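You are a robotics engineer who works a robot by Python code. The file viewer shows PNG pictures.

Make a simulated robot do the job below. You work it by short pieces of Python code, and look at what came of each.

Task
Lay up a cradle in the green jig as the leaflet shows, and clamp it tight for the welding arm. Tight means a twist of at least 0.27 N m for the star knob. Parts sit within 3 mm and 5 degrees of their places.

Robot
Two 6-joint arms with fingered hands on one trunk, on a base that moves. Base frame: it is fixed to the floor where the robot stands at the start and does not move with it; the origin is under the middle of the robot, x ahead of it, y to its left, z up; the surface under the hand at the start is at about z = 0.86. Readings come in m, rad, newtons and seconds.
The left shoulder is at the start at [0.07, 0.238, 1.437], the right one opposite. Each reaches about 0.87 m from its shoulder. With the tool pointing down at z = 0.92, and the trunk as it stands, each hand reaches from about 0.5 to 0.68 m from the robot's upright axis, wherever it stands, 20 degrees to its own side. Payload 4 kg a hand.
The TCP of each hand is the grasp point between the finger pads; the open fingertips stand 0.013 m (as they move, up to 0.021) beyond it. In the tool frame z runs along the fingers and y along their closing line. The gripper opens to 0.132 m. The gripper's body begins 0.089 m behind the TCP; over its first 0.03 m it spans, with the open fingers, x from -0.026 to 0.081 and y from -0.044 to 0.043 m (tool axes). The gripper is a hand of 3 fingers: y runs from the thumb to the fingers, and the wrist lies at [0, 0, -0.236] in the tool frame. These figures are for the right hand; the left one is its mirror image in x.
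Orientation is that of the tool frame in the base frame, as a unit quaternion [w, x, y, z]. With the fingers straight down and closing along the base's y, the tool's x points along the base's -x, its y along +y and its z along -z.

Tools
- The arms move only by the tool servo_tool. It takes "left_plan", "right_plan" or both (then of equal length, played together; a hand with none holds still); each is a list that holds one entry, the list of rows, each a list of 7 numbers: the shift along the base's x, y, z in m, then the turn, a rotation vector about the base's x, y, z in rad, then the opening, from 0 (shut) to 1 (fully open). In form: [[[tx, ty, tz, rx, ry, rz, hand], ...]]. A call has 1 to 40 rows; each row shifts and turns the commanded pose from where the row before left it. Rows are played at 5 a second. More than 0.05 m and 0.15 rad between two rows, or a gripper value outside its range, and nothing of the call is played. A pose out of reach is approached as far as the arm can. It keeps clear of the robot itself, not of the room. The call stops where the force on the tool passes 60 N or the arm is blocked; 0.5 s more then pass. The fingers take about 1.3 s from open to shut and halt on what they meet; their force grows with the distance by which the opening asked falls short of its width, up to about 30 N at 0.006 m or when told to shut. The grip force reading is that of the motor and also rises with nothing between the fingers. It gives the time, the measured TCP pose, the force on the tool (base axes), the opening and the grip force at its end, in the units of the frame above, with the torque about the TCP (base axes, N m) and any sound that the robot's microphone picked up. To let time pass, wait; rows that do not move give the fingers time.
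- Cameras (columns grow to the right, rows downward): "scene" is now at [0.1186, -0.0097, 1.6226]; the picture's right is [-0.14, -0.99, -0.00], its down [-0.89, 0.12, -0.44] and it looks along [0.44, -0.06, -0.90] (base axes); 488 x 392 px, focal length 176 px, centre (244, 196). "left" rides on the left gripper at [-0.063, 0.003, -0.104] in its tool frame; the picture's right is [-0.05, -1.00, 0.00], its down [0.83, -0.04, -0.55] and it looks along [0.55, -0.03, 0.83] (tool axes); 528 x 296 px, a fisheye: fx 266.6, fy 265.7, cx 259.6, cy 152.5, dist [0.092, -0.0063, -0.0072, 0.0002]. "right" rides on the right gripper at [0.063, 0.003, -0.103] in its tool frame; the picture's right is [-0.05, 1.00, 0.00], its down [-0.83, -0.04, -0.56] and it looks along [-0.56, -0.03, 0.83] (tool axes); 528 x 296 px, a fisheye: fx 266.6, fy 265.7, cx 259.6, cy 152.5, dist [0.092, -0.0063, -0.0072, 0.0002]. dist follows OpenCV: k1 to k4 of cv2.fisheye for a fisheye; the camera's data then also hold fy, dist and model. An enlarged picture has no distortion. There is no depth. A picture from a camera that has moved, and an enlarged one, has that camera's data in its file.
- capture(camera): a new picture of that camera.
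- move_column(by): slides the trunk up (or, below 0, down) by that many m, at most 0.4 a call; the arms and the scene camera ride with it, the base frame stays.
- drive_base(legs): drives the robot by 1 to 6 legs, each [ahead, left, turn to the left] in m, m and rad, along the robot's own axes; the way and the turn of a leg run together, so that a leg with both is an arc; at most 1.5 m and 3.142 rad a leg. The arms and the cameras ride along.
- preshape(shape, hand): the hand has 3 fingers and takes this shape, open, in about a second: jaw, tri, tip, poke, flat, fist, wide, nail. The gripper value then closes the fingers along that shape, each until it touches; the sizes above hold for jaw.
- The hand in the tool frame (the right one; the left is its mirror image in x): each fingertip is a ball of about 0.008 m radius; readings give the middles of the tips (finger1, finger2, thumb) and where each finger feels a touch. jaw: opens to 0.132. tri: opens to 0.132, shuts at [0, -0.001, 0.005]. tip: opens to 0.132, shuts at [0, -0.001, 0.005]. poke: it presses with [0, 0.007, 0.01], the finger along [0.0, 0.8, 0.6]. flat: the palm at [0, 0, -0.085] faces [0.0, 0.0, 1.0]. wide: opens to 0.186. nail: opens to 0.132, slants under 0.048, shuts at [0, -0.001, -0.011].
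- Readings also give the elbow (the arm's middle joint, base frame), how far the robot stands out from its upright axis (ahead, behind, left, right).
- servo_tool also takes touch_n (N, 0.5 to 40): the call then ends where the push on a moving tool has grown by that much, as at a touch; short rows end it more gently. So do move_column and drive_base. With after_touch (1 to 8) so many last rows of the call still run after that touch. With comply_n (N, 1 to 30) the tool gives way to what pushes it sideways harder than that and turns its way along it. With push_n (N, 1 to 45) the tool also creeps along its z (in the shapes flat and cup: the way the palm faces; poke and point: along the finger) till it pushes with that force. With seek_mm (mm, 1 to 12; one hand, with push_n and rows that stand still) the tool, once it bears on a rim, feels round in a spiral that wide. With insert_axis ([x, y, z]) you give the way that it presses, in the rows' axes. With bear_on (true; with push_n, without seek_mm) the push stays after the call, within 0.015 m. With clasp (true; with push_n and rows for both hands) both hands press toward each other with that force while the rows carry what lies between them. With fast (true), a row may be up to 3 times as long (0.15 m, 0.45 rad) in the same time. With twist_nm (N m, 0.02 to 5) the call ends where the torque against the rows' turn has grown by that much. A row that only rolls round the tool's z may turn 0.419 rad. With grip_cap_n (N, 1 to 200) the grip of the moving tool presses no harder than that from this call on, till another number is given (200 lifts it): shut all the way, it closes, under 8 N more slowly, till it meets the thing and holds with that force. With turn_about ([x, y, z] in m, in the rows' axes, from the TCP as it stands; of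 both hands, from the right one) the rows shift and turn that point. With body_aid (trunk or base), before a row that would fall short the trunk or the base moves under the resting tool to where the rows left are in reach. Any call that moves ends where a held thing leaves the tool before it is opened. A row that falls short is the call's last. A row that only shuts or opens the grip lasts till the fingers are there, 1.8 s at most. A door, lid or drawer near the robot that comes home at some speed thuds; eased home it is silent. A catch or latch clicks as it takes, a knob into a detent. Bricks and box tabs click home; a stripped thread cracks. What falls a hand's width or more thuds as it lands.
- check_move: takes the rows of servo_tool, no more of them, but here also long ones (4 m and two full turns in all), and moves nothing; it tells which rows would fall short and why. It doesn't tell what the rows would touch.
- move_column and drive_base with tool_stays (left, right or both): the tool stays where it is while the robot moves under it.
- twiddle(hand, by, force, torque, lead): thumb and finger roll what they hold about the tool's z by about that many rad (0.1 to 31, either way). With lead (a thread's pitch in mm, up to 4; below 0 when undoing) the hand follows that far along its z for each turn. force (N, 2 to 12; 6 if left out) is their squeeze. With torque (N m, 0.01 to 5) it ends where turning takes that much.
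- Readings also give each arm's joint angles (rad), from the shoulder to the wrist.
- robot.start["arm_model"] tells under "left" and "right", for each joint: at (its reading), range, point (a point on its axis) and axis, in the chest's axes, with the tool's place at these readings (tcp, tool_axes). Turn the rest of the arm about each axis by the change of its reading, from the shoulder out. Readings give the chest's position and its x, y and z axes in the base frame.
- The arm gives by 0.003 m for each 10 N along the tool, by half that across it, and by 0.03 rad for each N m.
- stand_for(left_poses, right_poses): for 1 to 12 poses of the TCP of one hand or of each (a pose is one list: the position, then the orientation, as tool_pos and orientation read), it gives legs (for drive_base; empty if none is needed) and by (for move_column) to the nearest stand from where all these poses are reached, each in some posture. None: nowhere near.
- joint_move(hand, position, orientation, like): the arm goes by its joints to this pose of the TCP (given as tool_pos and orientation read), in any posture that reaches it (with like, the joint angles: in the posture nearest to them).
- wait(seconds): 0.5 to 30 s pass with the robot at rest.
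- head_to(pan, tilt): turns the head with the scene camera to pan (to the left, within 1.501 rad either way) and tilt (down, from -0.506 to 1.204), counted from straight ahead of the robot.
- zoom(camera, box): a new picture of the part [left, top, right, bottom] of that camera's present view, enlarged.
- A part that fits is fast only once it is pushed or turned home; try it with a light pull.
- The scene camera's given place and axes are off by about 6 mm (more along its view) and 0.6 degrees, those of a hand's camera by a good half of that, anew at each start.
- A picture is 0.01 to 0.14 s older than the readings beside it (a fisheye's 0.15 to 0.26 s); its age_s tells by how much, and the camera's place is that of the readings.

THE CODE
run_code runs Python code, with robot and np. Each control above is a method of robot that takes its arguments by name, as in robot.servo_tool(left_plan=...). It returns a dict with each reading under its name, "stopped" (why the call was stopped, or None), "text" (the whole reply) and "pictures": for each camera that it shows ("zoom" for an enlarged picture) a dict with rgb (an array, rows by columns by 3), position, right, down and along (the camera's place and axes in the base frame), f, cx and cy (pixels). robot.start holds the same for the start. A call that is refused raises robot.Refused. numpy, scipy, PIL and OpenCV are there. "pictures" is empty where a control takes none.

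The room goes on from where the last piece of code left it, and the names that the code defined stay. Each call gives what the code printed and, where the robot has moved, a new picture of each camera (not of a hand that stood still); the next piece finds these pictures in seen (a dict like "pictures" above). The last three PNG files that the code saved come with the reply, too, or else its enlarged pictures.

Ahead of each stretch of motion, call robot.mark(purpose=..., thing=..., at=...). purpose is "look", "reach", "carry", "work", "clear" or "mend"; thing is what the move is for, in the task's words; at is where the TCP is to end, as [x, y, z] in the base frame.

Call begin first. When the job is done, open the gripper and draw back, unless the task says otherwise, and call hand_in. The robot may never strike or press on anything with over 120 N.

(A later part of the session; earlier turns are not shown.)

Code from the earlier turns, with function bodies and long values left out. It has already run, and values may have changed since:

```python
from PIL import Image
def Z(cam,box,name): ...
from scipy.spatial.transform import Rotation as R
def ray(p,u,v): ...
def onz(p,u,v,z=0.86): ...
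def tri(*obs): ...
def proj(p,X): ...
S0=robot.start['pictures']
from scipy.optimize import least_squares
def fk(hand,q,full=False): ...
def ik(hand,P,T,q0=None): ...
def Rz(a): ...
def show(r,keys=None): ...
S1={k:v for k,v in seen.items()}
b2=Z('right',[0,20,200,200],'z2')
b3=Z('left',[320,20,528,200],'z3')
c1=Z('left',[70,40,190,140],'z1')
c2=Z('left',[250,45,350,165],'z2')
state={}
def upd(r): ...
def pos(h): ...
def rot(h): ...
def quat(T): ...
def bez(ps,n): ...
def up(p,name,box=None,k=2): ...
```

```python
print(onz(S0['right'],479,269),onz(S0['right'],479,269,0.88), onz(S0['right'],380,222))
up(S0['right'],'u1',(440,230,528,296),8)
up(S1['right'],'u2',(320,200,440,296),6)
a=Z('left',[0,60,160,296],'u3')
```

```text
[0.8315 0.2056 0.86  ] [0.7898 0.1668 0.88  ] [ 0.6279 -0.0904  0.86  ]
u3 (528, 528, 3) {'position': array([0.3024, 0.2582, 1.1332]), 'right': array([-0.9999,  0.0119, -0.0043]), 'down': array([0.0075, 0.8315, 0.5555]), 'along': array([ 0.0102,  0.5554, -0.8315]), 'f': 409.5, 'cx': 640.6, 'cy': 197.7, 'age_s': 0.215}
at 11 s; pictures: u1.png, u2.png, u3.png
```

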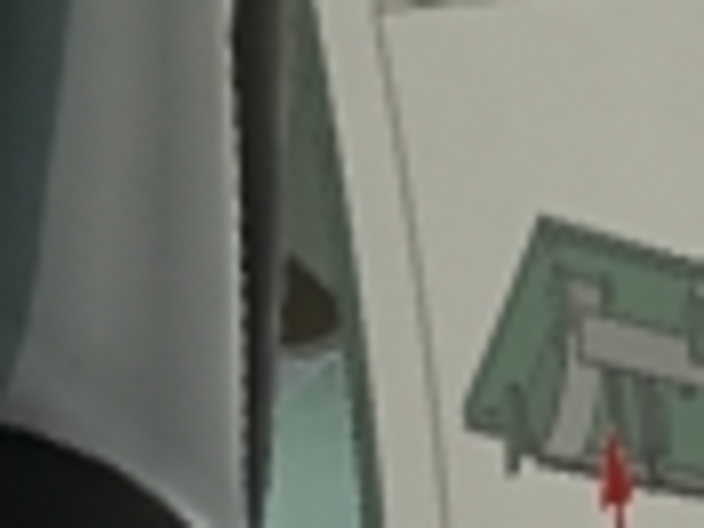

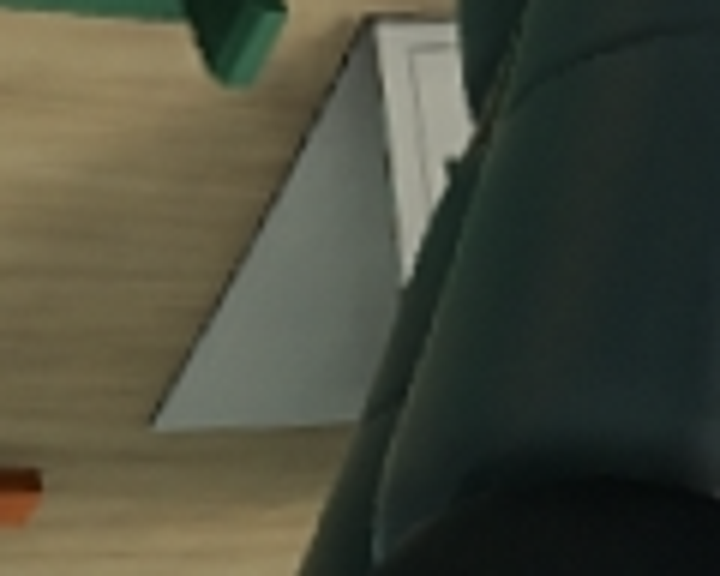

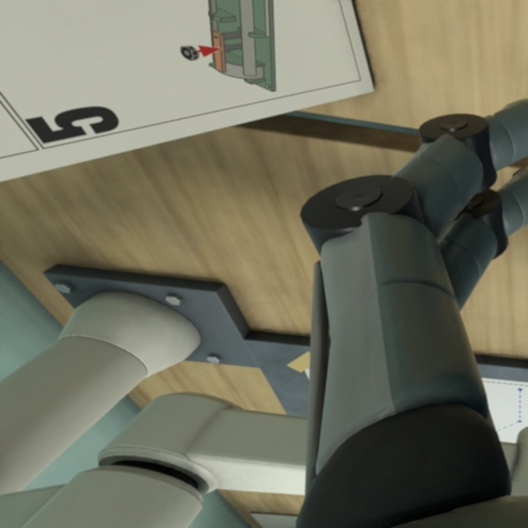

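```python
r=upd(robot.head_to(pan=-0.1,tilt=1.05))
j1=Z('scene',[244,178,304,226],'z1')
j2=Z('right',[290,70,400,220],'z2')
j3=Z('right',[215,45,300,205],'z3')
```

```text
z1 (392, 488, 3) {'position': array([-0.0751, -0.0064,  1.6705]), 'right': array([-0.0984, -0.9951,  0.0005]), 'down': array([-0.8641,  0.0852, -0.4961]), 'along': array([ 0.4937, -0.0492, -0.8683]), 'f': 1435.1, 'cx': 0.0, 'cy': 147.2, 'age_s': 0.049}
z2 (528, 528, 3) {'position': array([ 0.1527, -0.2406,  1.1353]), 'right': array([ 0.0524,  0.9987, -0.001 ]), 'down': array([ 0.8313, -0.043 ,  0.5542]), 'along': array([ 0.5533, -0.0298, -0.8324]), 'f': 852.0, 'cx': -32.2, 'cy': 291.2, 'age_s': 0.214}
z3 (528, 528, 3) {'position': array([ 0.1527, -0.2406,  1.1353]), 'right': array([ 0.0524,  0.9987, -0.001 ]), 'down': array([ 0.8313, -0.043 ,  0.5542]), 'along': array([ 0.5533, -0.0298, -0.8324]), 'f': 844.6, 'cx': 270.9, 'cy': 358.2, 'age_s': 0.214}
at 13 s; pictures: scene, z1.png, z2.png, z3.png
```

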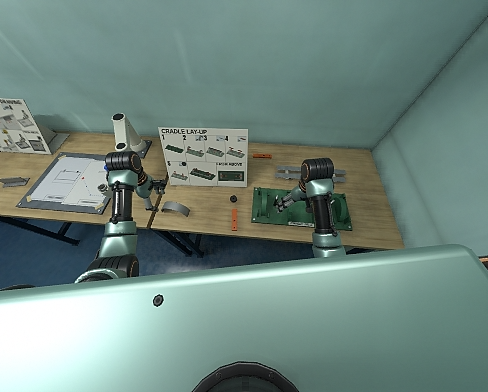

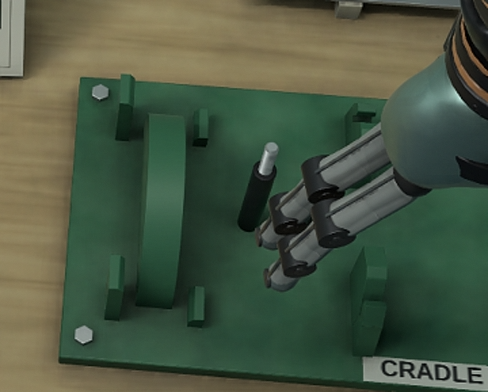

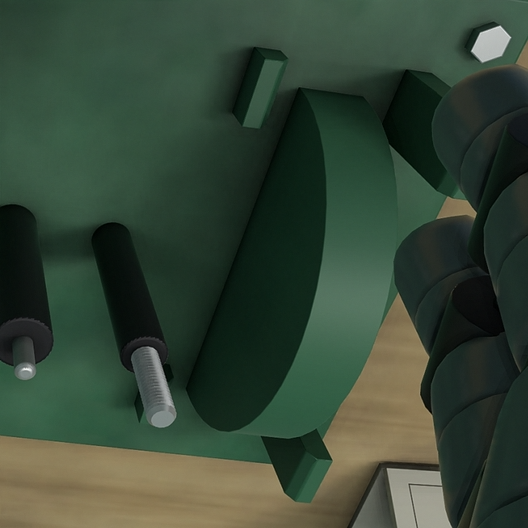

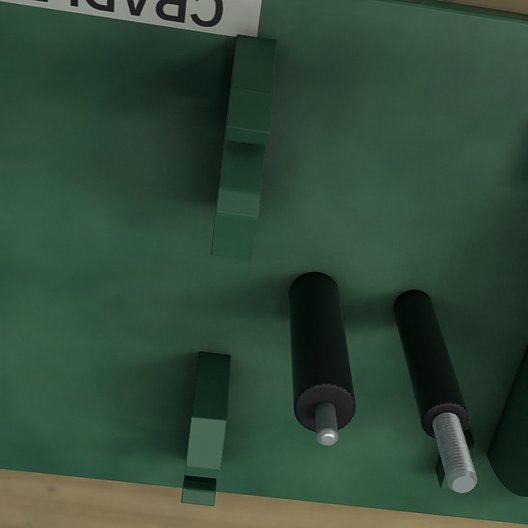

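```python
F={}
F['boltNL']=tri((j1,84,334),(j2,490,44),(b3,35,344))
F['boltFL']=tri((j1,100,92),(b3,108,191),(S0['right'],406,67))
F['boltNR']=tri((b2,63,116),(b3,356,413))
F['studLtop']=tri((j1,272,148),(j2,162,417))
F['studLsh']=tri((j1,264,170),(j2,143,354))
F['studLbase']=tri((j1,248,224),(j2,110,238))
F['pinLtop']=tri((j2,25,371),(b3,224,337))
F['studRtop']=tri((b2,194,374),(b3,429,390))
F['studRsh']=tri((b2,237,346),(b3,400,375))
F['tallFL top']=tri((j1,126,78),(j2,316,480))
F['lowNL top']=tri((j1,198,300),(j2,265,92))
F['former near in']=tri((j1,173,308),(j2,301,88))
F['former near out']=tri((j1,137,305),(j2,362,96))
for k,v in F.items():print(k,v[0],np.round(v[1],4))
print(onz(b3,489,296,0.875))
```

```text
boltNL [ 0.244  -0.0887  0.8778] [0.0004 0.003  0.0032]
boltFL [ 0.4115 -0.1197  0.8786] [0.0014 0.0022 0.0017]
boltNR [ 0.1544 -0.5461  0.8625] [0.0033 0.0033]
studLtop [ 0.308  -0.1982  0.9673] [0.0012 0.0012]
studLsh [ 0.309  -0.1984  0.9394] [0.0013 0.0013]
studLbase [ 0.3069 -0.1988  0.8747] [0.0008 0.0008]
pinLtop [ 0.3043 -0.2344  0.9511] [0.0022 0.0022]
studRtop [ 0.2611 -0.4585  0.9584] [0.0028 0.0028]
studRsh [ 0.2607 -0.4562  0.9324] [0.0026 0.0026]
tallFL top [ 0.3891 -0.1292  0.9193] [0.0043 0.0043]
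lowNL top [ 0.2511 -0.1566  0.8905] [0.0023 0.0023]
former near in [ 0.2527 -0.1427  0.8813] [0.0011 0.0011]
former near out [ 0.2576 -0.1221  0.8786] [0.0013 0.0013]
[ 0.3297 -0.5676  0.875 ]
at 13 s; pictures: none, as the robot has not moved
```

```python
Lc=robot.capture(camera='left')['pictures']['left']
def totool(h,X): return rot(h).T@(X-pos(h))
def onplane(p,u,v,P,n):
    o,d=ray(p,u,v);return o+d*((P-o)@n)/(d@n)
for uv in [(351,136),(378,160),(432,205),(421,280)]:
    print(uv,totool('left',onplane(Lc,*uv,pos('left'),rot('left')[:,0])))
tips=np.array(state['left_fingertips']);print(proj(Lc,pos('left')+tips@rot('left').T))
h1=Z('scene',[155,194,197,226],'z1')
h2=Z('left',[170,0,310,130],'z2')
h3=Z('left',[310,100,490,270],'z3')
```

```text
(351, 136) [ 0.     -0.0475  0.0096]
(378, 160) [-0.     -0.0544 -0.0111]
(432, 205) [ 0.     -0.067  -0.0402]
(421, 280) [-0.     -0.0468 -0.0708]
[[170.5962 109.9929]
 [172.8648 152.815 ]
 [343.61   141.3747]]
z1 (392, 488, 3) {'position': array([-0.0751, -0.0064,  1.6705]), 'right': array([-0.0984, -0.9951,  0.0005]), 'down': array([-0.8641,  0.0852, -0.4961]), 'along': array([ 0.4937, -0.0492, -0.8683]), 'f': 2050.2, 'cx': 1034.1, 'cy': 33.3, 'age_s': 0.049}
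z2 (528, 528, 3) {'position': array([0.3024, 0.2582, 1.1332]), 'right': array([-0.9999,  0.0119, -0.0043]), 'down': array([0.0075, 0.8315, 0.5555]), 'along': array([ 0.0102,  0.5554, -0.8315]), 'f': 902.2, 'cx': 340.5, 'cy': 592.9, 'age_s': 0.218}
z3 (528, 528, 3) {'position': array([0.3024, 0.2582, 1.1332]), 'right': array([-0.9999,  0.0119, -0.0043]), 'down': array([0.0075, 0.8315, 0.5555]), 'along': array([ 0.0102,  0.5554, -0.8315]), 'f': 554.7, 'cx': -106.3, 'cy': 170.0, 'age_s': 0.218}
at 13 s; pictures: z1.png, z2.png, z3.png
```

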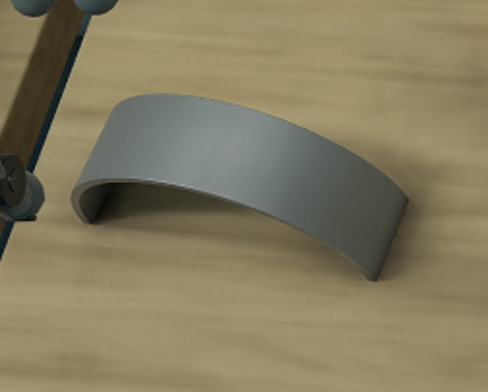

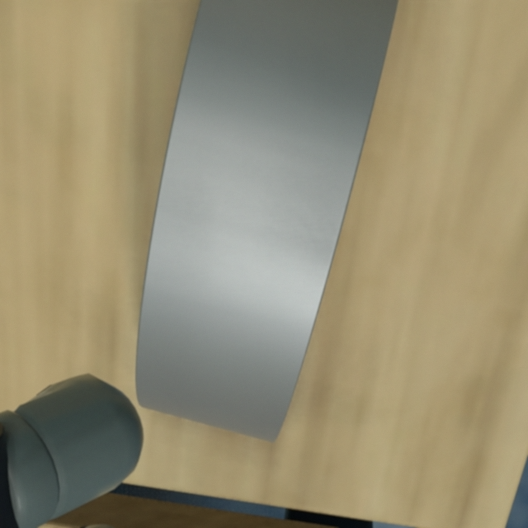

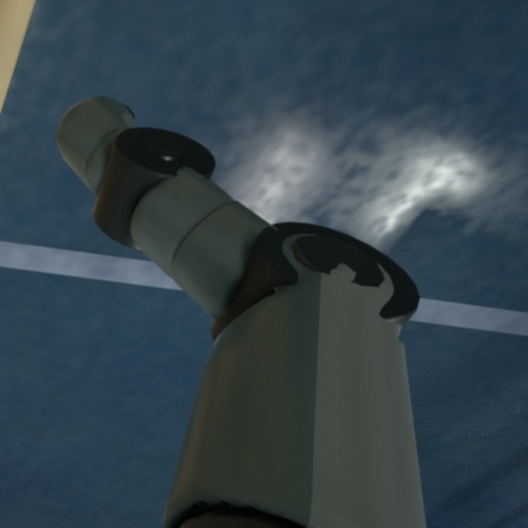

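```python
from PIL import ImageDraw
print(state['left_fingertips'],state['left_finger_gap'],state['left_orientation'],state['left_tool_pos'])
def overlay(p,curves,name,k=2,pts=None):
    im=Image.fromarray(p['rgb']).resize((p['rgb'].shape[1]*k,p['rgb'].shape[0]*k),Image.BICUBIC);d=ImageDraw.Draw(im)
    for c in curves:
        uv=proj(p,c)*k
        d.line([tuple(x) for x in uv],fill=(255,0,0),width=1)
    if pts is not None:
        for x in proj(p,pts)*k: d.ellipse([x[0]-3,x[1]-3,x[0]+3,x[1]+3],outline=(255,255,0))
    im.save(name+'.png')
for n,uv in dict(nl=(90,223),nr=(376,281),fr=(409,201)).items(): print(n,onz(h1,*uv))
for n,uv in dict(fl=(147,172),fr=(434,269)).items(): print(n,onz(c1,*uv))
def hoop_edge(c,yaw,Ro,H,w,side,n=60,dr=0):
    a0=np.arccos(np.clip((Ro-H)/Ro,-1,1));a=np.linspace(-a0,a0,n)
    L=np.array([np.cos(yaw),np.sin(yaw),0]);W=np.array([-np.sin(yaw),np.cos(yaw),0])
    return np.array(c)+np.outer((Ro-dr)*np.sin(a),L)+np.outer((Ro-dr)*np.cos(a)-(Ro-H),[0,0,1])+side*w/2*W
def dcurve(p,c,pts):
    uv=proj(p,c);out=[]
    for q in pts:
        q=np.array(q,float);a=uv[:-1];b=uv[1:];t=np.clip(((q-a)*(b-a)).sum(1)/((b-a)**2).sum(1),0,1)
        d=a+t[:,None]*(b-a)-q;i=np.argmin((d**2).sum(1));e=(b-a)[i]
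        out.append(np.linalg.norm(d[i])*np.sign(e[0]*d[i][1]-e[1]*d[i][0]))
    return np.array(out)
# yaw ~ +80deg: L along +y, W along -x => side +1 is near edge
def res(x):
    c=[x[0],x[1],0.86];yaw,Ro,H,w=x[2:6]
    out=[]
    sh=np.r_[x[6:8],0]
    N=hoop_edge(c,yaw,Ro,H,w,1);Fa=hoop_edge(c,yaw,Ro,H,w,-1)
    out+=list(dcurve(h1,N+sh,[(72,205),(82,184),(120,177),(200,189),(280,217),(340,250)])/2.4)
    out+=list(dcurve(h1,Fa+sh,[(130,97),(165,93),(250,108),(330,143),(390,183)])/2.4)
    out+=list((proj(h1,N[0]+sh)[0]-[377,281])/2.4)+list((proj(h1,Fa[0]+sh)[0]-[409,201])/2.4)+list((proj(h1,N[-1]+sh)[0]-[88,223])/2.4)
    out+=list(dcurve(h2,Fa,[(200,0),(178,100),(157,210),(141,320),(136,390)])/3.8)
    out+=list(dcurve(h2,N,[(398,0),(377,100),(350,205),(317,320),(283,425)])/3.8)
    out+=list(x[6:8]/0.006)
    return np.array(out)
s=least_squares(res,[0.295,0.30,1.38,0.07,0.055,0.04,0,0]);print(s.x,np.degrees(s.x[2]),np.round(s.fun,1))
x=s.x;sh=np.r_[x[6:8],0]
cs=[hoop_edge([x[0],x[1],0.86],*x[2:6],sd) for sd in(1,-1)]
overlay(h1,[c+sh for c in cs],'o1');overlay(Lc,cs,'o2',pts=pos('left')+np.array(state['left_fingertips'])@rot('left').T);overlay(c1,cs,'o3')
```

```text
[[-0.0118, 0.0404, 0.0052], [0.0117, 0.042, 0.0047], [0.0, -0.0419, 0.0038]] 0.0657 [0.002, 0.73, 0.684, 0.002] [0.3047, 0.3215, 1.0292]
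nl [0.3318 0.3631 0.86  ]
nr [0.2923 0.2385 0.86  ]
fr [0.3288 0.2265 0.86  ]
fl [0.3679 0.3499 0.86  ]
fr [0.3288 0.225  0.86  ]
[ 0.3244  0.3025  1.2674  0.066   0.0695  0.0387  0.0056 -0.0069] 72.61758006842183 [-0.1  0.6  0.  -0.3 -0.1  0.3 -0.2 -0.4 -0.4  1.   1.  -0.4  0.5 -0.4  0.1 -0.4  0.6 -0.5 -0.   0.1  0.2 -0.4 -0.6  0.2  0.4  0.4  0.4  0.9 -1.2]
at 13 s; pictures: o1.png, o2.png, o3.png
```

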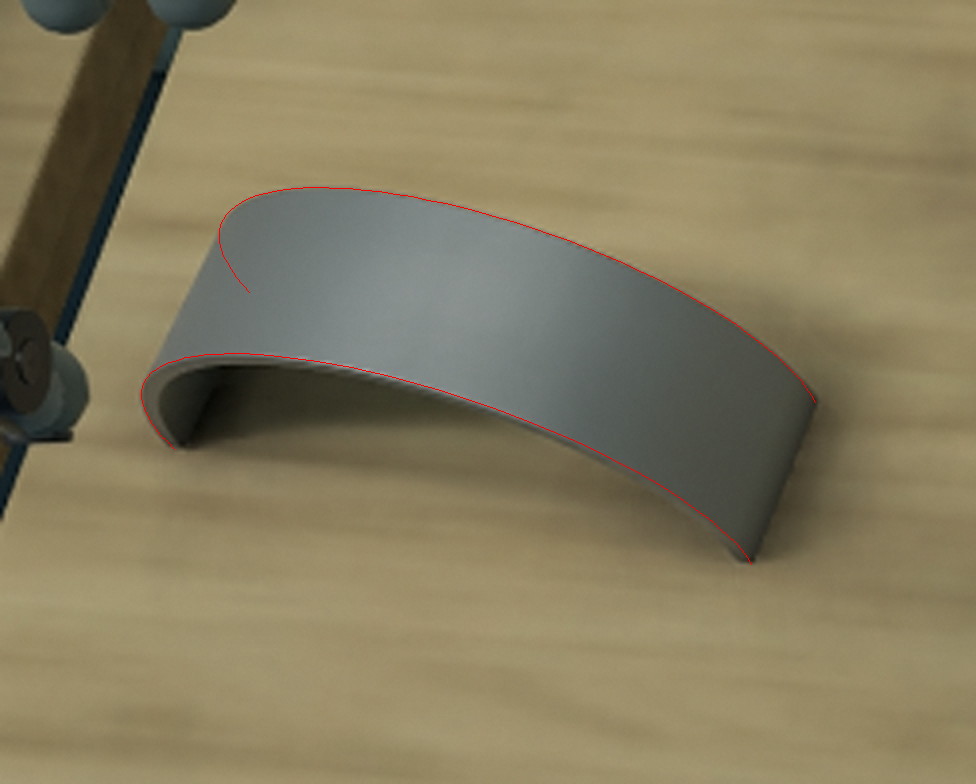

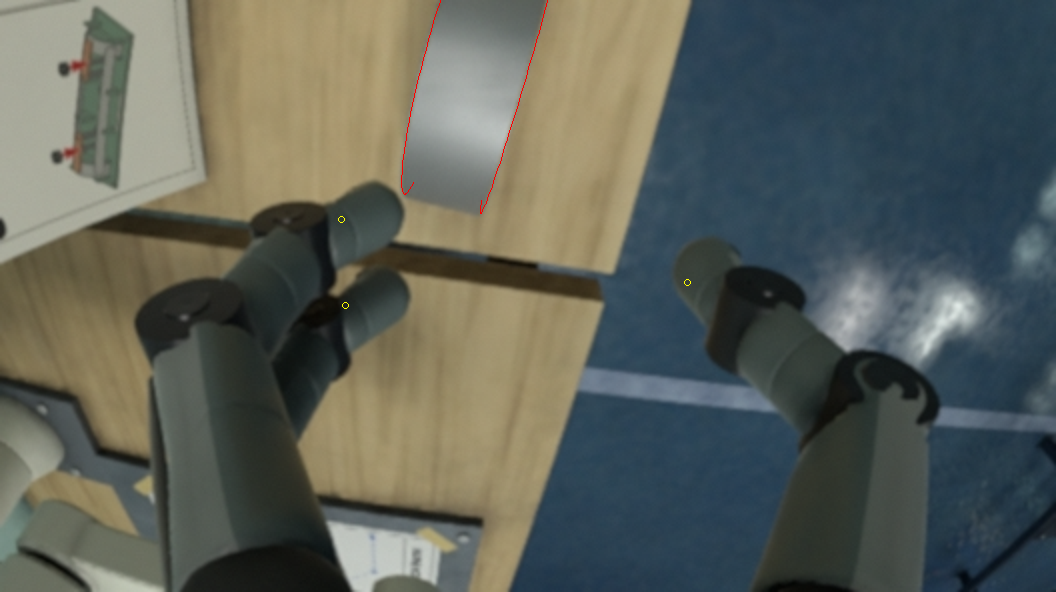

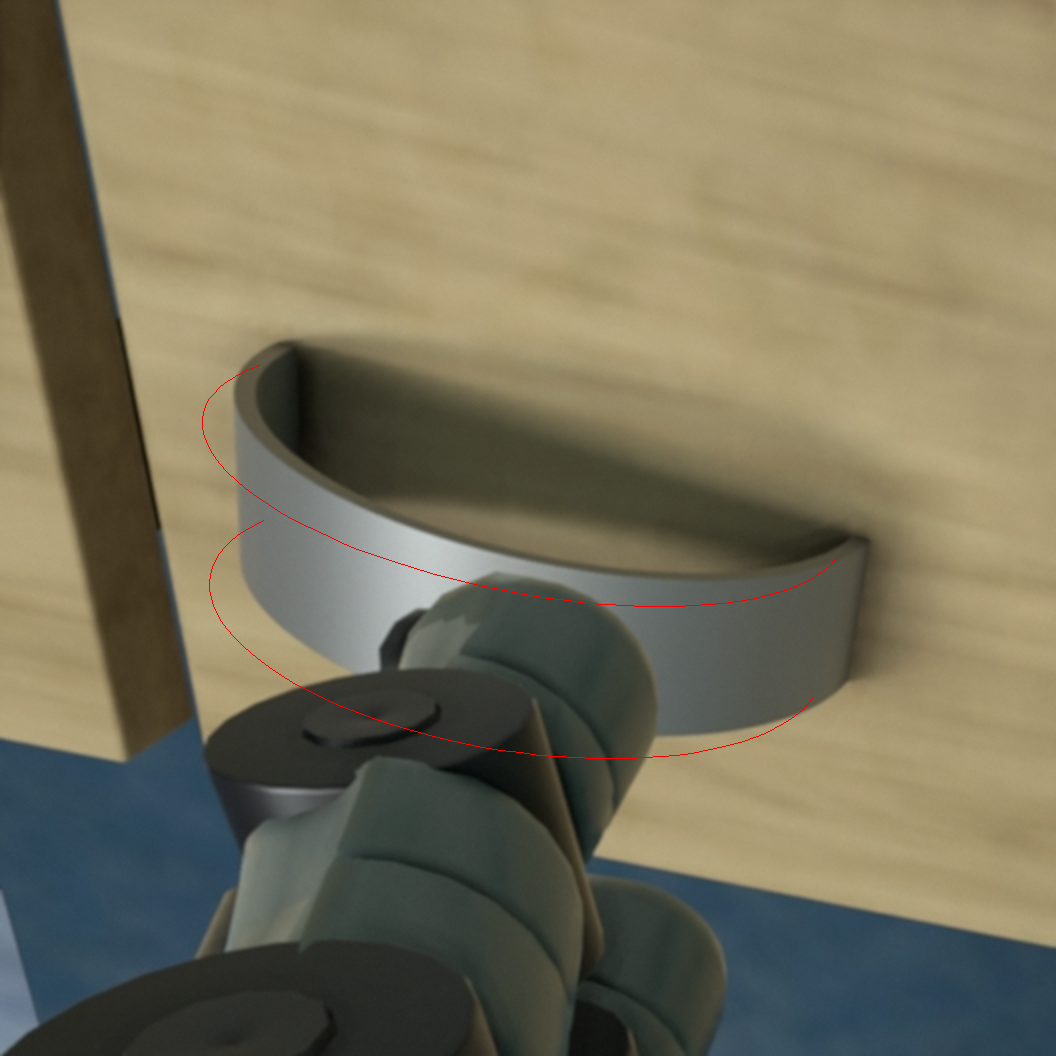

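```python
def tipsW(h): return pos(h)+np.array(state[h+'_fingertips'])@rot(h).T
def zq(cam,box): return robot.zoom(camera=cam,box=box)['pictures']['zoom']
tl1=zq('left',[150,80,230,175]);tl2=zq('left',[315,100,395,180])
tr1=zq('right',[370,75,460,175]);tr2=zq('right',[70,105,150,185])
def mosaic(ps,name,pts=None):
    ims=[]
    for i,p in enumerate(ps):
        im=Image.fromarray(p['rgb']).copy();d=ImageDraw.Draw(im)
        if pts is not None:
            for X in pts[i]:
                x=proj(p,X)[0];rr=0.008*p['f']/((X-p['position'])@p['along'])
                d.ellipse([x[0]-rr,x[1]-rr,x[0]+rr,x[1]+rr],outline=(255,255,0));print(i,x,rr)
        ims.append(np.array(im))
    Image.fromarray(np.hstack(ims)).save(name+'.png')
mosaic([tl1,tl2],'m1',[tipsW('left')[:2],tipsW('left')[2:]]);mosaic([tr1,tr2],'m2',[tipsW('right')[:2],tipsW('right')[2:]])
```

```text
0 [164.9607 173.6877] 94.31043254122939
0 [180.9082 405.9957] 85.24378991415115
1 [176.4961 276.5507] 99.09698111938245
0 [226.8815 191.9877] 77.69861390251317
0 [156.7263 386.0957] 69.2779119723227
1 [332.7372 265.8595] 84.3164529393453
at 13 s; pictures: m1.png, m2.png
```

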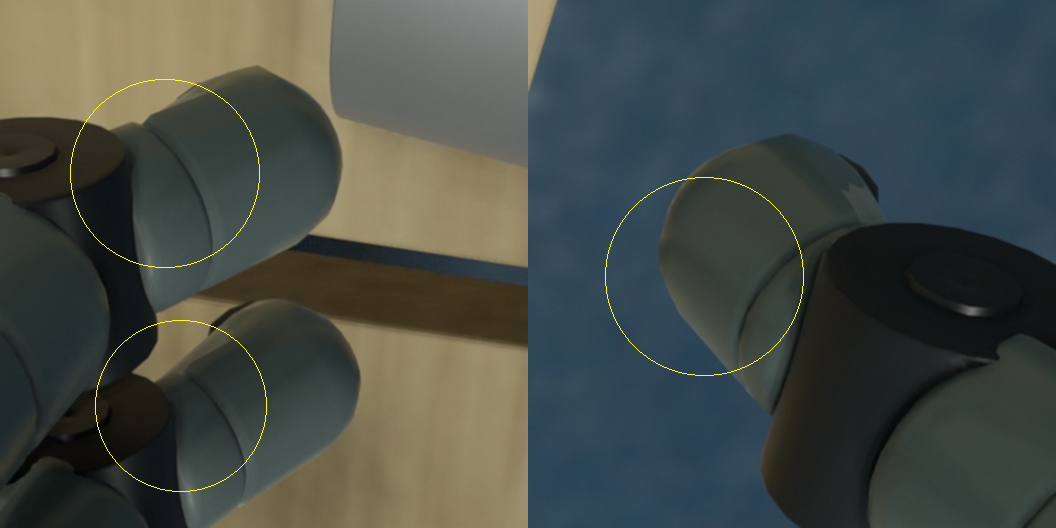

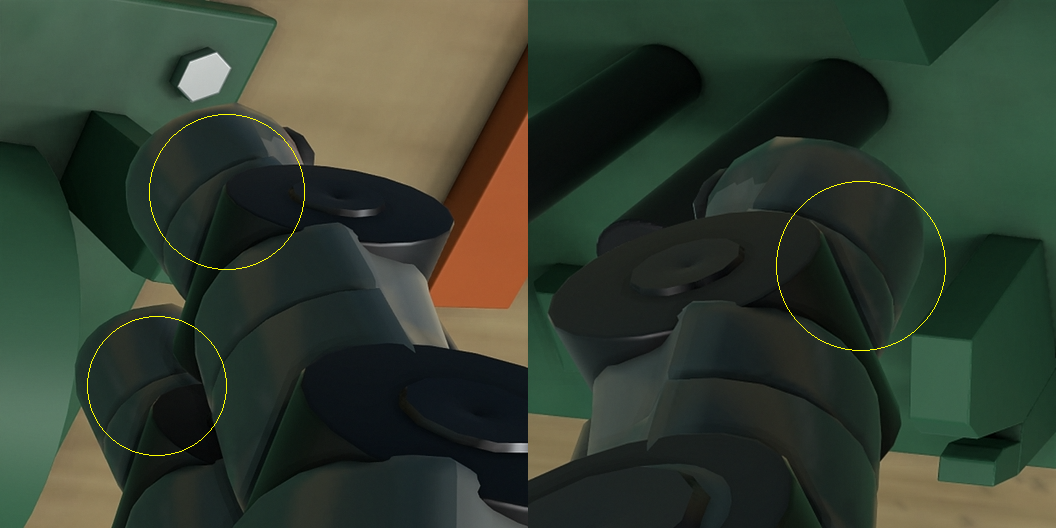

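```python
CORR={'left':np.zeros(6),'right':np.zeros(6),'scene':np.zeros(6)}
def cc(p,cam,c=None):
    c=CORR[cam] if c is None else c
    M=np.array([p['right'],p['down'],p['along']],float).T
    q=dict(p);q['position']=np.array(p['position'])+M@c[:3]
    M2=M@R.from_rotvec(c[3:]).as_matrix()
    q['right'],q['down'],q['along']=M2.T
    return q
OBS=[] # (name,cam,pic,u,v,sig_px)
KNOWN=[] # (X,cam,pic,u,v,sig_u,sig_v)
def ob(n,cam,p,u,v,s=1.5): OBS.append((n,cam,p,u,v,s))
for n,a in dict(boltNL=[('scene',j1,84,334),('right',j2,490,44),('left',b3,35,344)],
  boltFL=[('scene',j1,100,92),('left',b3,108,191),('right',S0['right'],406.3,67),('left',S0['left'],361.2,165.3)],
  boltNR=[('right',b2,63,116),('left',b3,356,413)],
  studLtop=[('scene',j1,272,148),('right',j2,162,417)],
  studLsh=[('scene',j1,264,170),('right',j2,143,354)],
  pinLtop=[('right',j2,25,371),('left',b3,224,337)],
  studRtop=[('right',b2,194,374),('left',b3,429,390)],
  holeA1=[('left',S0['left'],440.3,36.5),('right',S0['right'],304.5,243.3),('scene',a,247,100.5)],
  holeA2=[('left',S0['left'],457.2,44.3),('right',S0['right'],278.2,241.8),('scene',a,271,78)] if False else [('left',S0['left'],457.2,44.3),('right',S0['right'],278.2,241.8)],
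  ).items():
    for c_,p_,u,v in a:
        if isinstance(p_,dict) and not (n=='holeA1' and c_=='scene'): ob(n,c_,p_,u,v,1.5 if p_['f']>300 else 0.7)
k1=zq('scene',[220,188,250,236]);k2=zq('right',[440,30,510,145]);k3=zq('scene',[246,140,300,184]);k4=zq('right',[250,220,350,296])
def mos(ps,name): 
    h=max(p['rgb'].shape[0] for p in ps)
    Image.fromarray(np.hstack([np.pad(p['rgb'],((0,h-p['rgb'].shape[0]),(0,0),(0,0))) for p in ps])).save(name+'.png')
mos([k2,k1],'m1');mos([k4,k3],'m2')
```

```text
at 13 s; pictures: m1.png, m2.png
```

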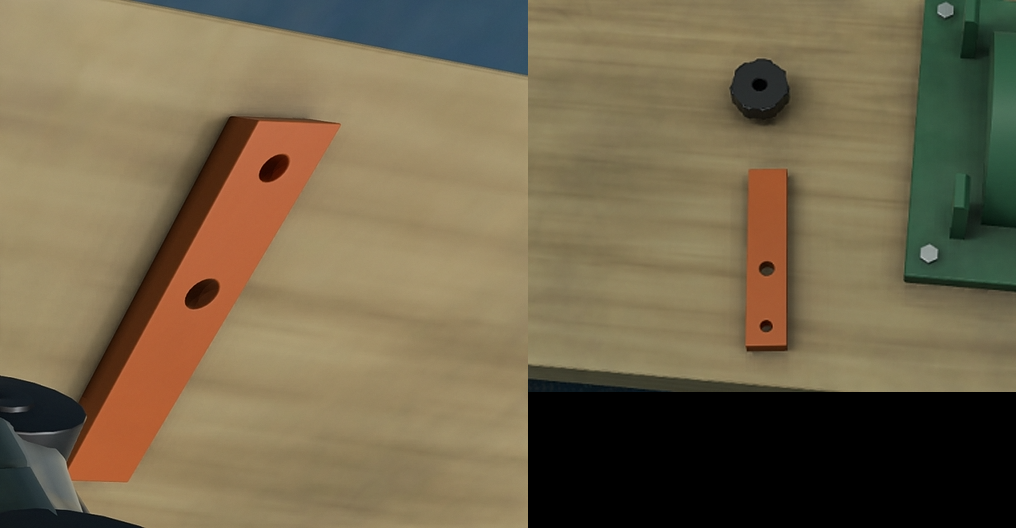

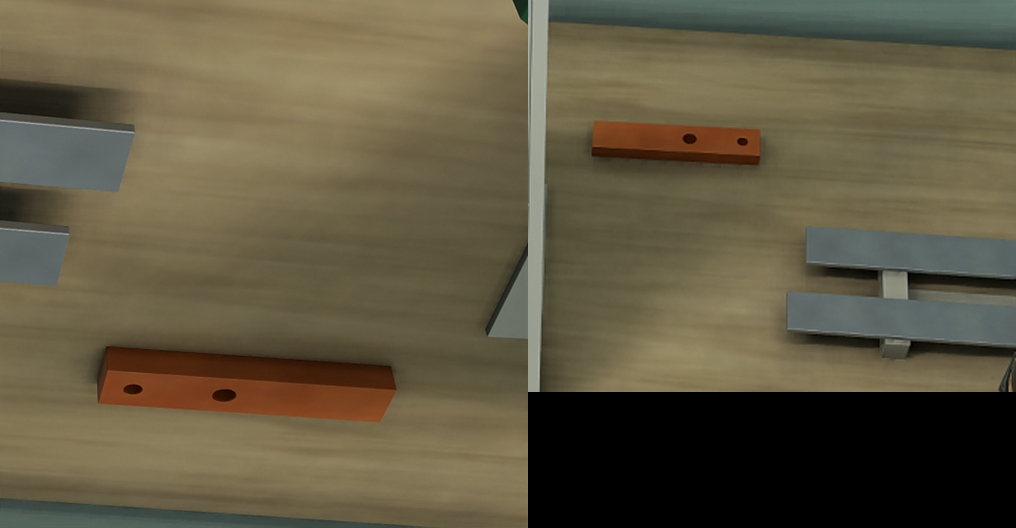

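```python
ob('holeB1','right',k2,202,294);ob('holeB1','scene',k1,766.5-528,268.5);ob('holeB1','left',c2,209.5,392);ob('holeB1','left',S0['left'],281,224.4,0.8)
ob('holeB2','right',k2,274,168);ob('holeB2','scene',k1,766-528,326);ob('holeB2','left',c2,195,460)
ob('knob1','scene',k1,759.5-528,85);ob('knob1','left',c2,259.5,130);ob('knob1','left',S0['left'],290,186.3,0.8)
ob('boltNL','scene',k1,929-528,254);ob('boltFL','scene',k1,945.5-528,10.5)
ob('holeA1','right',k4,224,395.5);ob('holeA1','scene',k3,689.5-528,139)
ob('holeA2','right',k4,133,389.5);ob('holeA2','scene',k3,742-528,142)
ob('barN_nl','right',k4,133.5,131);ob('barN_nl','scene',k3,787.5-528,328);ob('barN_nl','left',b3,266,111);ob('barN_nl','right',S0['right'],280,139.5,0.7)
ob('barF_nl','right',k4,68,233);ob('barF_nl','scene',k3,806.5-528,262);ob('barF_nl','left',b3,329,36)
ob('hoopfr','scene',h1,409,201);ob('hoopfr','left',c1,434,269)
tw=tipsW('left');KNOWN+=[(tw[0],'left',tl1,247,165,9,22),(tw[1],'left',tl1,272,388,9,22),(tw[2],'left',tl2,235,240,9,22)]
tw=tipsW('right');KNOWN+=[(tw[0],'right',tr1,204,185,8,20),(tw[1],'right',tr1,146,376,8,20),(tw[2],'right',tr2,308,235,8,20)]
ZK={'hoopfr':(0.86,0.002)}
PT={}
def ba(verbose=True):
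    names=sorted(set(o[0] for o in OBS));idx={n:i for i,n in enumerate(names)}
    pics=[];
    def key(p): return tuple(np.round(p['position'],4))
    keys=sorted(set(key(o[2]) for o in OBS));ki={k:i for i,k in enumerate(keys)}
    X0=[]
    for n in names:
        o=[(cc(p,c),u,v) for m,c,p,u,v,s in OBS if m==n]
        X0.append(PT[n] if n in PT else (tri(*o)[0] if len(o)>1 else onz(*o[0],0.87)))
    cams=['left','right','scene'];NP=18+3*len(keys)
    def f(x):
        C={c:x[6*i:6*i+6] for i,c in enumerate(cams)};X=x[NP:].reshape(-1,3);out=[];N=x[18:NP].reshape(-1,3)
        for n,c,p,u,v,s in OBS:
            e=C[c].copy();e[3:]+=N[ki[key(p)]]
            out+=list((proj(cc(p,c,e),X[idx[n]])[0]-[u,v])/s)
        for Xk,c,p,u,v,su,sv in KNOWN: out+=list((proj(cc(p,c,C[c]),Xk)[0]-[u,v])/[su,sv])
        for c in cams:
            k=1 if c=='scene' else 0.6
            out+=list(C[c]/(k*np.array([.006,.006,.009,.0105,.0105,.0105])))
        out+=list(N.ravel()/0.0015)
        for n,(z,s) in ZK.items(): out.append((X[idx[n],2]-z)/s)
        return np.array(out)
    s=least_squares(f,np.r_[np.concatenate([CORR[c] for c in cams]),np.zeros(3*len(keys)),np.ravel(X0)],loss='soft_l1',x_scale=0.01,max_nfev=25)
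    for i,c in enumerate(cams): CORR[c]=s.x[6*i:6*i+6]
    for n in names: PT[n]=s.x[NP:].reshape(-1,3)[idx[n]]
    if verbose:
        print(CORR,'cost',s.cost,len(s.fun))
        for n in names: print(n,PT[n])
        for o,e in zip(OBS,s.fun[:2*len(OBS)].reshape(-1,2)):
            if np.abs(e).max()>2: print('big',o[0],o[1],o[3:5],e)
ba()
def res(x):
    c=[x[0],x[1],x[6]];yaw,Ro,H,w=x[2:6];out=[]
    N=hoop_edge(c,yaw,Ro,H,w,1);Fa=hoop_edge(c,yaw,Ro,H,w,-1)
    A,B,C=cc(h1,'scene'),cc(h2,'left'),cc(c1,'left');sh=np.r_[x[7:9],0];s2=np.r_[x[9:11],0]
    out+=list(dcurve(A,N+sh,[(72,205),(82,184),(120,177),(200,189),(280,217),(340,250)])/2.4)
    out+=list(dcurve(A,Fa+sh,[(130,97),(165,93),(250,108),(330,143),(390,183)])/2.4)
    out+=list((proj(A,N[0]+sh)[0]-[377,281])/2.4)+list((proj(A,Fa[0]+sh)[0]-[409,201])/2.4)+list((proj(A,N[-1]+sh)[0]-[88,223])/2.4)
    out+=list(dcurve(B,Fa,[(200,0),(178,100),(157,210),(141,320),(136,390)])/3.8)
    out+=list(dcurve(B,N,[(398,0),(377,100),(350,205),(317,320),(283,425)])/3.8)
    out+=list(dcurve(C,Fa+s2,[(118,200),(140,232),(200,262),(300,287),(380,287),(420,277)])/2)
    out+=list(dcurve(C,N+s2,[(125,300),(170,329),(350,366),(410,352)])/2)
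    out+=list((proj(C,Fa[0]+s2)[0]-[434,269])/2)+list((proj(C,Fa[-1]+s2)[0]-[141,171])/2)
    out+=list(x[7:11]/0.0015)
    return np.array(out)
s=least_squares(res,[0.33,0.296,1.267,0.067,0.066,0.04,0.86,0,0,0,0]);print(s.x,np.degrees(s.x[2]),np.round(s.fun,1))
```

```text
{'left': array([-0.0051,  0.0014, -0.0044, -0.0035, -0.0094,  0.0009]), 'right': array([ 0.0008,  0.002 ,  0.0003,  0.0019,  0.0071, -0.0077]), 'scene': array([ 0.0011,  0.0035, -0.0099,  0.0029, -0.0078, -0.0004])} cost 11.3032257264357 141
barF_nl [ 0.5315 -0.2488  0.878 ]
barN_nl [ 0.4807 -0.2266  0.8778]
boltFL [ 0.4119 -0.1144  0.8757]
boltNL [ 0.2423 -0.0828  0.8765]
boltNR [ 0.1576 -0.5289  0.8728]
holeA1 [ 0.6507 -0.1917  0.8692]
holeA2 [ 0.6449 -0.2272  0.8691]
holeB1 [0.2446 0.0144 0.8704]
holeB2 [0.2086 0.0171 0.8705]
hoopfr [0.3277 0.2362 0.8599]
knob1 [0.3634 0.0099 0.8826]
pinLtop [ 0.3033 -0.2299  0.9524]
studLsh [ 0.3092 -0.1949  0.9391]
studLtop [ 0.308  -0.1949  0.9677]
studRtop [ 0.2606 -0.4473  0.9629]
[ 0.3318  0.304   1.2668  0.0672  0.0685  0.0391  0.8634 -0.0042  0.0008 -0.0017  0.001 ] 72.58367336848538 [-0.4  0.6  0.2 -0.2 -0.1  0.3 -0.2 -0.3 -0.3  1.   1.3 -0.3  0.1 -0.1 -0.3 -0.8 -0.1 -0.8 -0.3 -0.1 -0.1 -0.6 -0.6  0.2  0.3  0.  -0.3 -0.6  0.5
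  0.   0.3 -0.6 -0.5  1.3 -1.4  0.   1.1 -0.  -0.5  0.4 -0.5 -2.8  0.5 -1.2  0.6]
at 13 s; pictures: none, as the robot has not moved
```

```python
from scipy.spatial.transform import Slerp
from scipy.interpolate import PchipInterpolator
ZZ=np.array([0,0,1.])
def gap(h): return state[h+'_finger_gap']
OPEN={'left':0.5,'right':1.0}
def path(h,wps,step=0.035,rstep=0.12,start=None,ease=True,nmin=2):
    # wps: list of (P,T or None,opening or None); T may be ('rv',rotvec) for long turns
    P,T,o=(pos(h),rot(h),OPEN[h]) if start is None else start
    Ps=[P];Ts=[T];Os=[o];S=[0]
    for p,t,op in wps:
        p=np.array(p,float);t=Ts[-1] if t is None else t;op=Os[-1] if op is None else op
        a=np.linalg.norm(R.from_matrix(t@Ts[-1].T).as_rotvec())
        S.append(S[-1]+max(np.linalg.norm(p-Ps[-1])/step,a/rstep,0.5));Ps.append(p);Ts.append(t);Os.append(op)
    S=np.array(S);n=max(nmin,int(np.ceil(S[-1]))+(1 if ease else 0))
    for _ in range(30):
        w=np.ones(n)
        if ease and n>=4: w[0]=w[-1]=0.5
        s=np.r_[0,np.cumsum(w)]/w.sum()*S[-1];s[-1]=S[-1]
        PP=PchipInterpolator(S,np.array(Ps))(s) if len(S)>2 else np.array([Ps[0]+(Ps[1]-Ps[0])*x/S[-1] for x in s])
        RR=Slerp(S,R.from_matrix(np.array(Ts)))(s);OO=np.interp(s,S,Os)
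        rows=[list(PP[i+1]-PP[i])+list((RR[i+1]*RR[i].inv()).as_rotvec())+[float(np.clip(OO[i+1],0,1))] for i in range(n)]
        A=np.array(rows)
        if np.linalg.norm(A[:,:3],axis=1).max()<0.049 and np.linalg.norm(A[:,3:6],axis=1).max()<0.148: break
        n+=1
    return [[float(x) for x in r_] for r_ in rows]
def chk(h,rows):
    c=robot.check_move(**{h+'_plan':[rows]});ok='every row is in reach' in c['text']
    if not ok: print(c['text'])
    return ok
def brief(h,r=None):
    print('t',state['t'],'stopped',state.get('stopped'),'pos',pos(h),'gap',gap(h),'grip',state[h+'_grip_force'],'F',state[h+'_force'],'M',state[h+'_ft_torque'],'q',state[h+'_joint angles'])
    if r is not None:
        for k in r:
            if k not in robot.start and 'joints allow' not in k: print('  ',k,r[k])
def go(h,rows,check=True,**kw):
    if check and not chk(h,rows): raise Exception('out of reach')
    r=upd(robot.servo_tool(**{h+'_plan':[rows]},**kw));OPEN[h]=rows[-1][6];brief(h,r);return r
def frame(x,z):
    z=np.array(z,float);z/=np.linalg.norm(z);x=np.array(x,float);x-=z*(x@z);x/=np.linalg.norm(x)
    return np.array([x,np.cross(z,x),z]).T
def err(h,P,T): print('err',pos(h)-P,R.from_matrix(rot(h)@T.T).as_rotvec())
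hc=np.array([0.331,0.302,0.862]);hy=np.radians(72.6);L=np.array([np.cos(hy),np.sin(hy),0]);th=np.radians(18)
rad=np.sin(th)*L+np.cos(th)*ZZ
Tg=frame(L,-rad);Pg=hc+0.068*rad
robot.mark(purpose="reach",thing="first hoop",at=list(Pg))
r=go('left',path('left',[(Pg+0.035*rad,Tg,0.5)]));err('left',Pg+0.035*rad,Tg)
g1=robot.capture(camera='left')['pictures']['left']
cs=[hoop_edge([hc[0],hc[1],0.86],hy,0.067,0.069,0.04,sd) for sd in(1,-1)]
overlay(cc(g1,'left'),cs,'o1',pts=tipsW('left'))
```

```text
t 14.5 stopped None pos [0.3413 0.3328 0.9641] gap 0.0657 grip 0.1 F [-0.5, 0.5, 0.5] M [0.02, 0.02, 0.0] q [0.541, 0.316, 0.0, 0.949, 0.548, -1.665, -0.482]
err [0.0008 0.0004 0.0041] [ 0.0001  0.0048 -0.0019]
at 15 s; pictures: scene, left, o1.png
```

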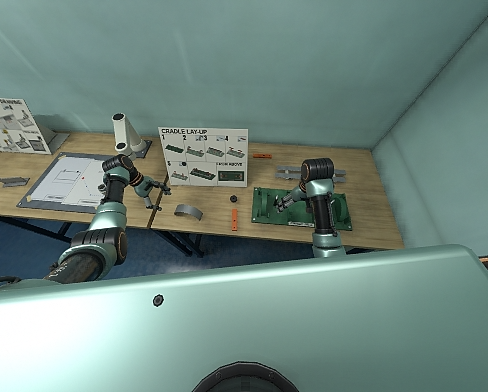

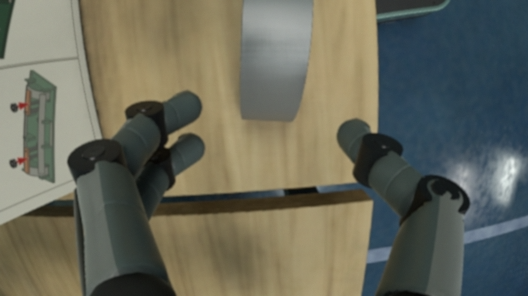

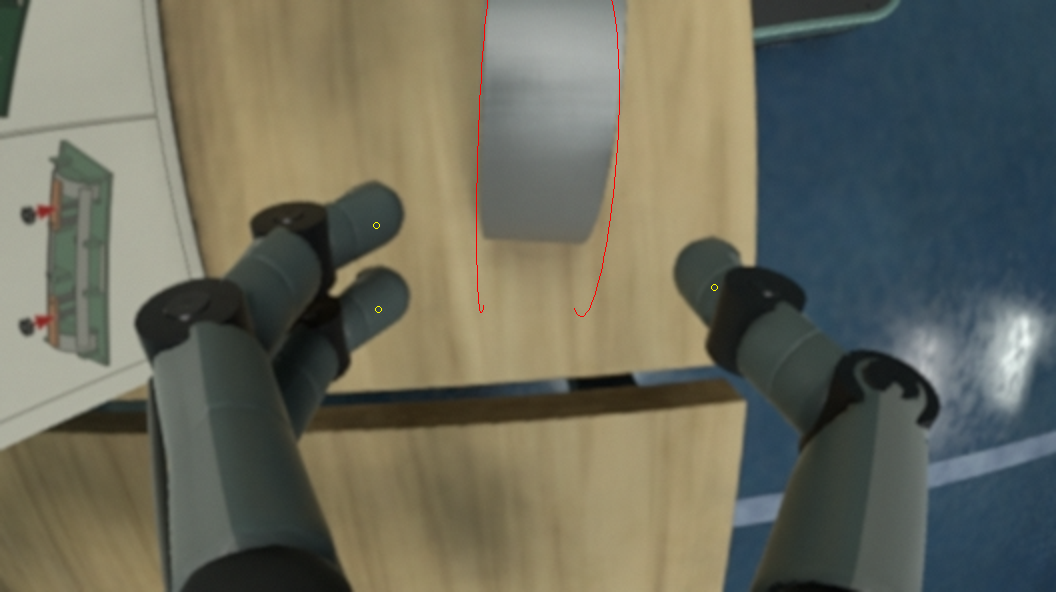

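```python
print(r['text'])
h1b=Z('scene',[165,196,212,230],'z1')
h2b=Z('left',[205,0,345,135],'z2')
z=Z('scene',[140,120,400,250],'z3')
```

```text
t: 14.5
left_tool_pos: [0.3413, 0.3328, 0.9641]
left_orientation: [0.091, 0.796, 0.584, -0.128]
left_force: [-0.5, 0.5, 0.5]
left_ft_torque: [0.02, 0.02, 0.0]
left_finger_gap: 0.0657
left_grip_force: 0.1
left_shape: jaw
left_fingertips: [[-0.0118, 0.0404, 0.0052], [0.0117, 0.042, 0.0047], [0.0, -0.0419, 0.0038]]
left_joint angles: [0.541, 0.316, 0.0, 0.949, 0.548, -1.665, -0.482]
left_elbow: [0.0534, 0.3396, 1.2356]
right_tool_pos: [0.2145, -0.2435, 1.0311]
right_orientation: [-0.001, 0.0, 1.0, -0.001]
right_force: [0.0, 0.5, 0.2]
right_ft_torque: [0.02, -0.04, -0.03]
right_finger_gap: 0.1319
right_grip_force: 0.1
right_shape: jaw
right_fingertips: [[0.0123, 0.0743, 0.0046], [-0.012, 0.0739, 0.0054], [-0.001, -0.0736, 0.0039]]
right_joint angles: [0.038, 0.028, 0.0, 1.974, 0.031, -2.011, -1.559]
right_elbow: [-0.087, -0.2496, 1.1617]
left joints allow a turn about the tool's z of: [2.443, -3.491]
trunk travel left (down, up): [-0.926, 0.014]
robot x, y, heading: [-0.1988, 0.0012, -0.003]
stands out: [0.616, 0.235, 0.454, 0.329]
chest position: [-0.1946, 0.0004, 1.4806]
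chest axes: [[1.0, 0.0001, -0.002], [-0.0001, 1.0, -0.0004], [0.002, 0.0004, 1.0]]
head pan, tilt: [-0.098, 1.049]
z1 (392, 488, 3) {'position': array([-0.0752, -0.0062,  1.6705]), 'right': array([-0.0983, -0.9952,  0.0006]), 'down': array([-0.864 ,  0.0851, -0.4962]), 'along': array([ 0.4937, -0.0493, -0.8682]), 'f': 1832.1, 'cx': 820.3, 'cy': 19.5, 'age_s': 0.045}
z2 (528, 528, 3) {'position': array([0.3363, 0.3031, 1.08  ]), 'right': array([-0.9671,  0.2537,  0.0203]), 'down': array([0.2497, 0.9303, 0.2686]), 'along': array([ 0.0493,  0.2648, -0.963 ]), 'f': 903.6, 'cx': 203.4, 'cy': 584.0, 'age_s': 0.213}
z3 (392, 488, 3) {'position': array([-0.0752, -0.0062,  1.6705]), 'right': array([-0.0983, -0.9952,  0.0006]), 'down': array([-0.864 ,  0.0851, -0.4962]), 'along': array([ 0.4937, -0.0493, -0.8682]), 'f': 331.2, 'cx': 195.2, 'cy': 216.6, 'age_s': 0.045}
at 15 s; pictures: z1.png, z2.png, z3.png
```

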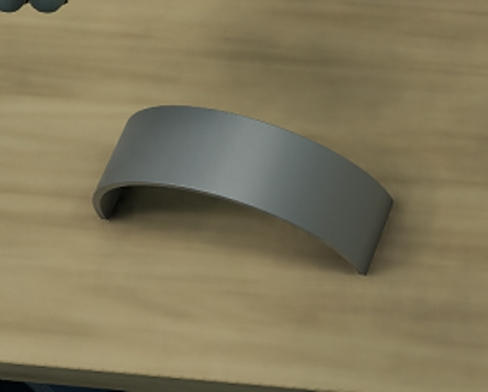

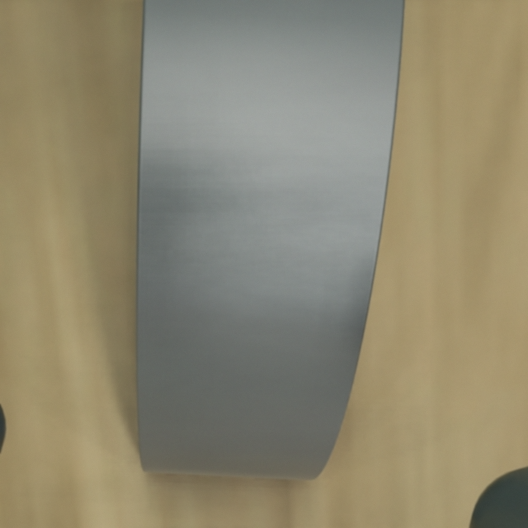

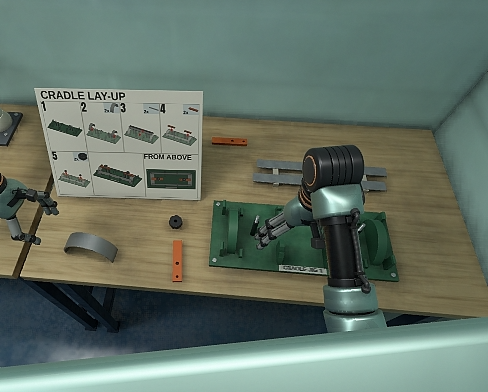

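```python
def res(x):
    c=[x[0],x[1],0.86];yaw,Ro,H,w=x[2:6];out=[]
    N=hoop_edge(c,yaw,Ro,H,w,1);Fa=hoop_edge(c,yaw,Ro,H,w,-1)
    A,B=cc(h1b,'scene'),cc(h2b,'left');sh=np.r_[x[6:8],0]
    out+=list(dcurve(A,N+sh,[(93,203),(103,188),(135,182),(200,191),(280,220),(335,251)])/2.2)
    out+=list(dcurve(A,Fa+sh,[(140,111),(175,105),(250,117),(320,147),(375,184)])/2.2)
    out+=list((proj(A,N[0]+sh)[0]-[366,274])/2.2)+list((proj(A,Fa[0]+sh)[0]-[393,202])/2.2)+list((proj(A,N[-1]+sh)[0]-[103,219])/2.2)
    out+=list(dcurve(B,Fa,[(144,0),(141,100),(138,210),(137,320),(139,430)])/2.8)
    out+=list(dcurve(B,N,[(404,0),(398,100),(386,205),(366,320),(337,440)])/2.8)
    a=np.linspace(0,1,5)[:,None]
    out.append((max(proj(B,Fa)[:,1])-470)/3);out.append((max(proj(B,N)[:,1])-479)/3)
    out+=list(x[6:8]/0.003)+[(w-0.04)/0.0005]
    return np.array(out)
s=least_squares(res,[0.31,0.25,1.267,0.067,0.069,0.04,0,0]);print(s.x,np.degrees(s.x[2]),np.round(s.fun,1))
x=s.x;cs=[hoop_edge([x[0],x[1],0.86],*x[2:6],sd) for sd in(1,-1)]
overlay(cc(g1,'left'),cs,'o1',pts=tipsW('left'))
```

```text
[ 0.3206  0.2717  1.2539  0.0684  0.0664  0.0403 -0.014  -0.0291] 71.8457486451454 [ 1.3  0.6 -0.2 -0.4  0.4  0.8  0.5 -0.2 -0.5  0.8  1.3 -0.8  0.9 -0.2 -0.7 -2.4 -0.3 -0.7 -0.3 -0.3 -0.2 -0.1 -0.4  0.4  0.6  0.2  0.7 -1.2 -1.1
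 -4.7 -9.7  0.6]
at 15 s; pictures: o1.png
```

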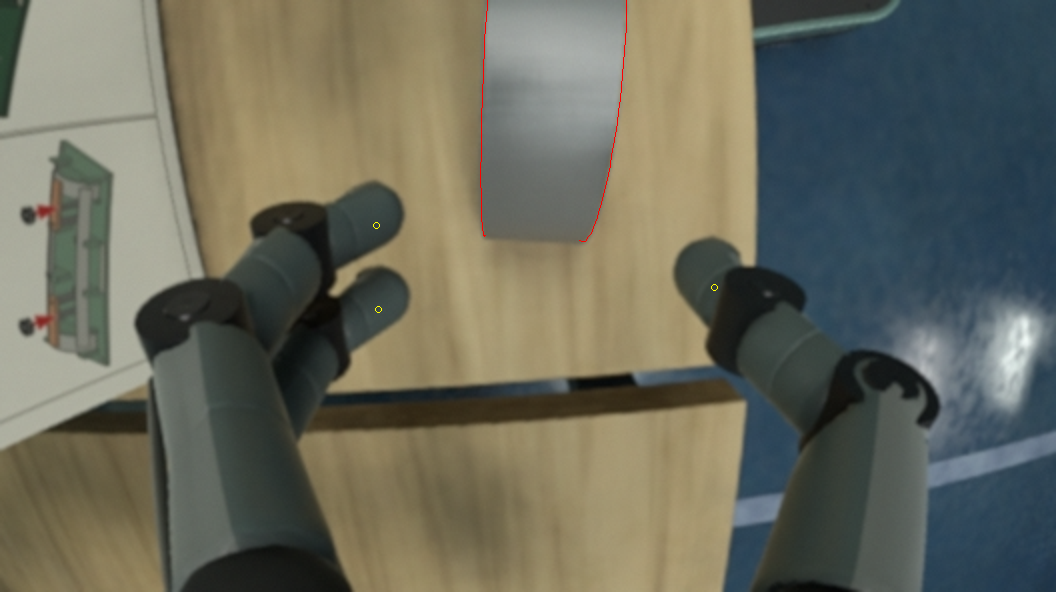

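```python
r=upd(robot.wait(seconds=1.0));brief('left',r)
h1b=Z('scene',[165,196,222,236],'z1')
g1=robot.capture(camera='left')['pictures']['left']
overlay(cc(g1,'left'),cs,'o1',pts=tipsW('left'))
```

```text
t 15.6 stopped None pos [0.3417 0.3325 0.9638] gap 0.0657 grip 0.1 F [-0.4, 0.1, -0.8] M [-0.02, -0.03, 0.03] q [0.541, 0.316, 0.0, 0.951, 0.546, -1.665, -0.48]
   left_mean force [0.17, 0.09, -0.11]
   right_mean force [-0.01, 0.04, -0.18]
z1 (392, 488, 3) {'position': array([-0.0746, -0.006 ,  1.6704]), 'right': array([-0.0983, -0.9952,  0.0007]), 'down': array([-0.8642,  0.085 , -0.4959]), 'along': array([ 0.4934, -0.0493, -0.8684]), 'f': 1510.7, 'cx': 676.4, 'cy': 24.8, 'age_s': 0.046}
at 16 s; pictures: scene, z1.png, o1.png
```

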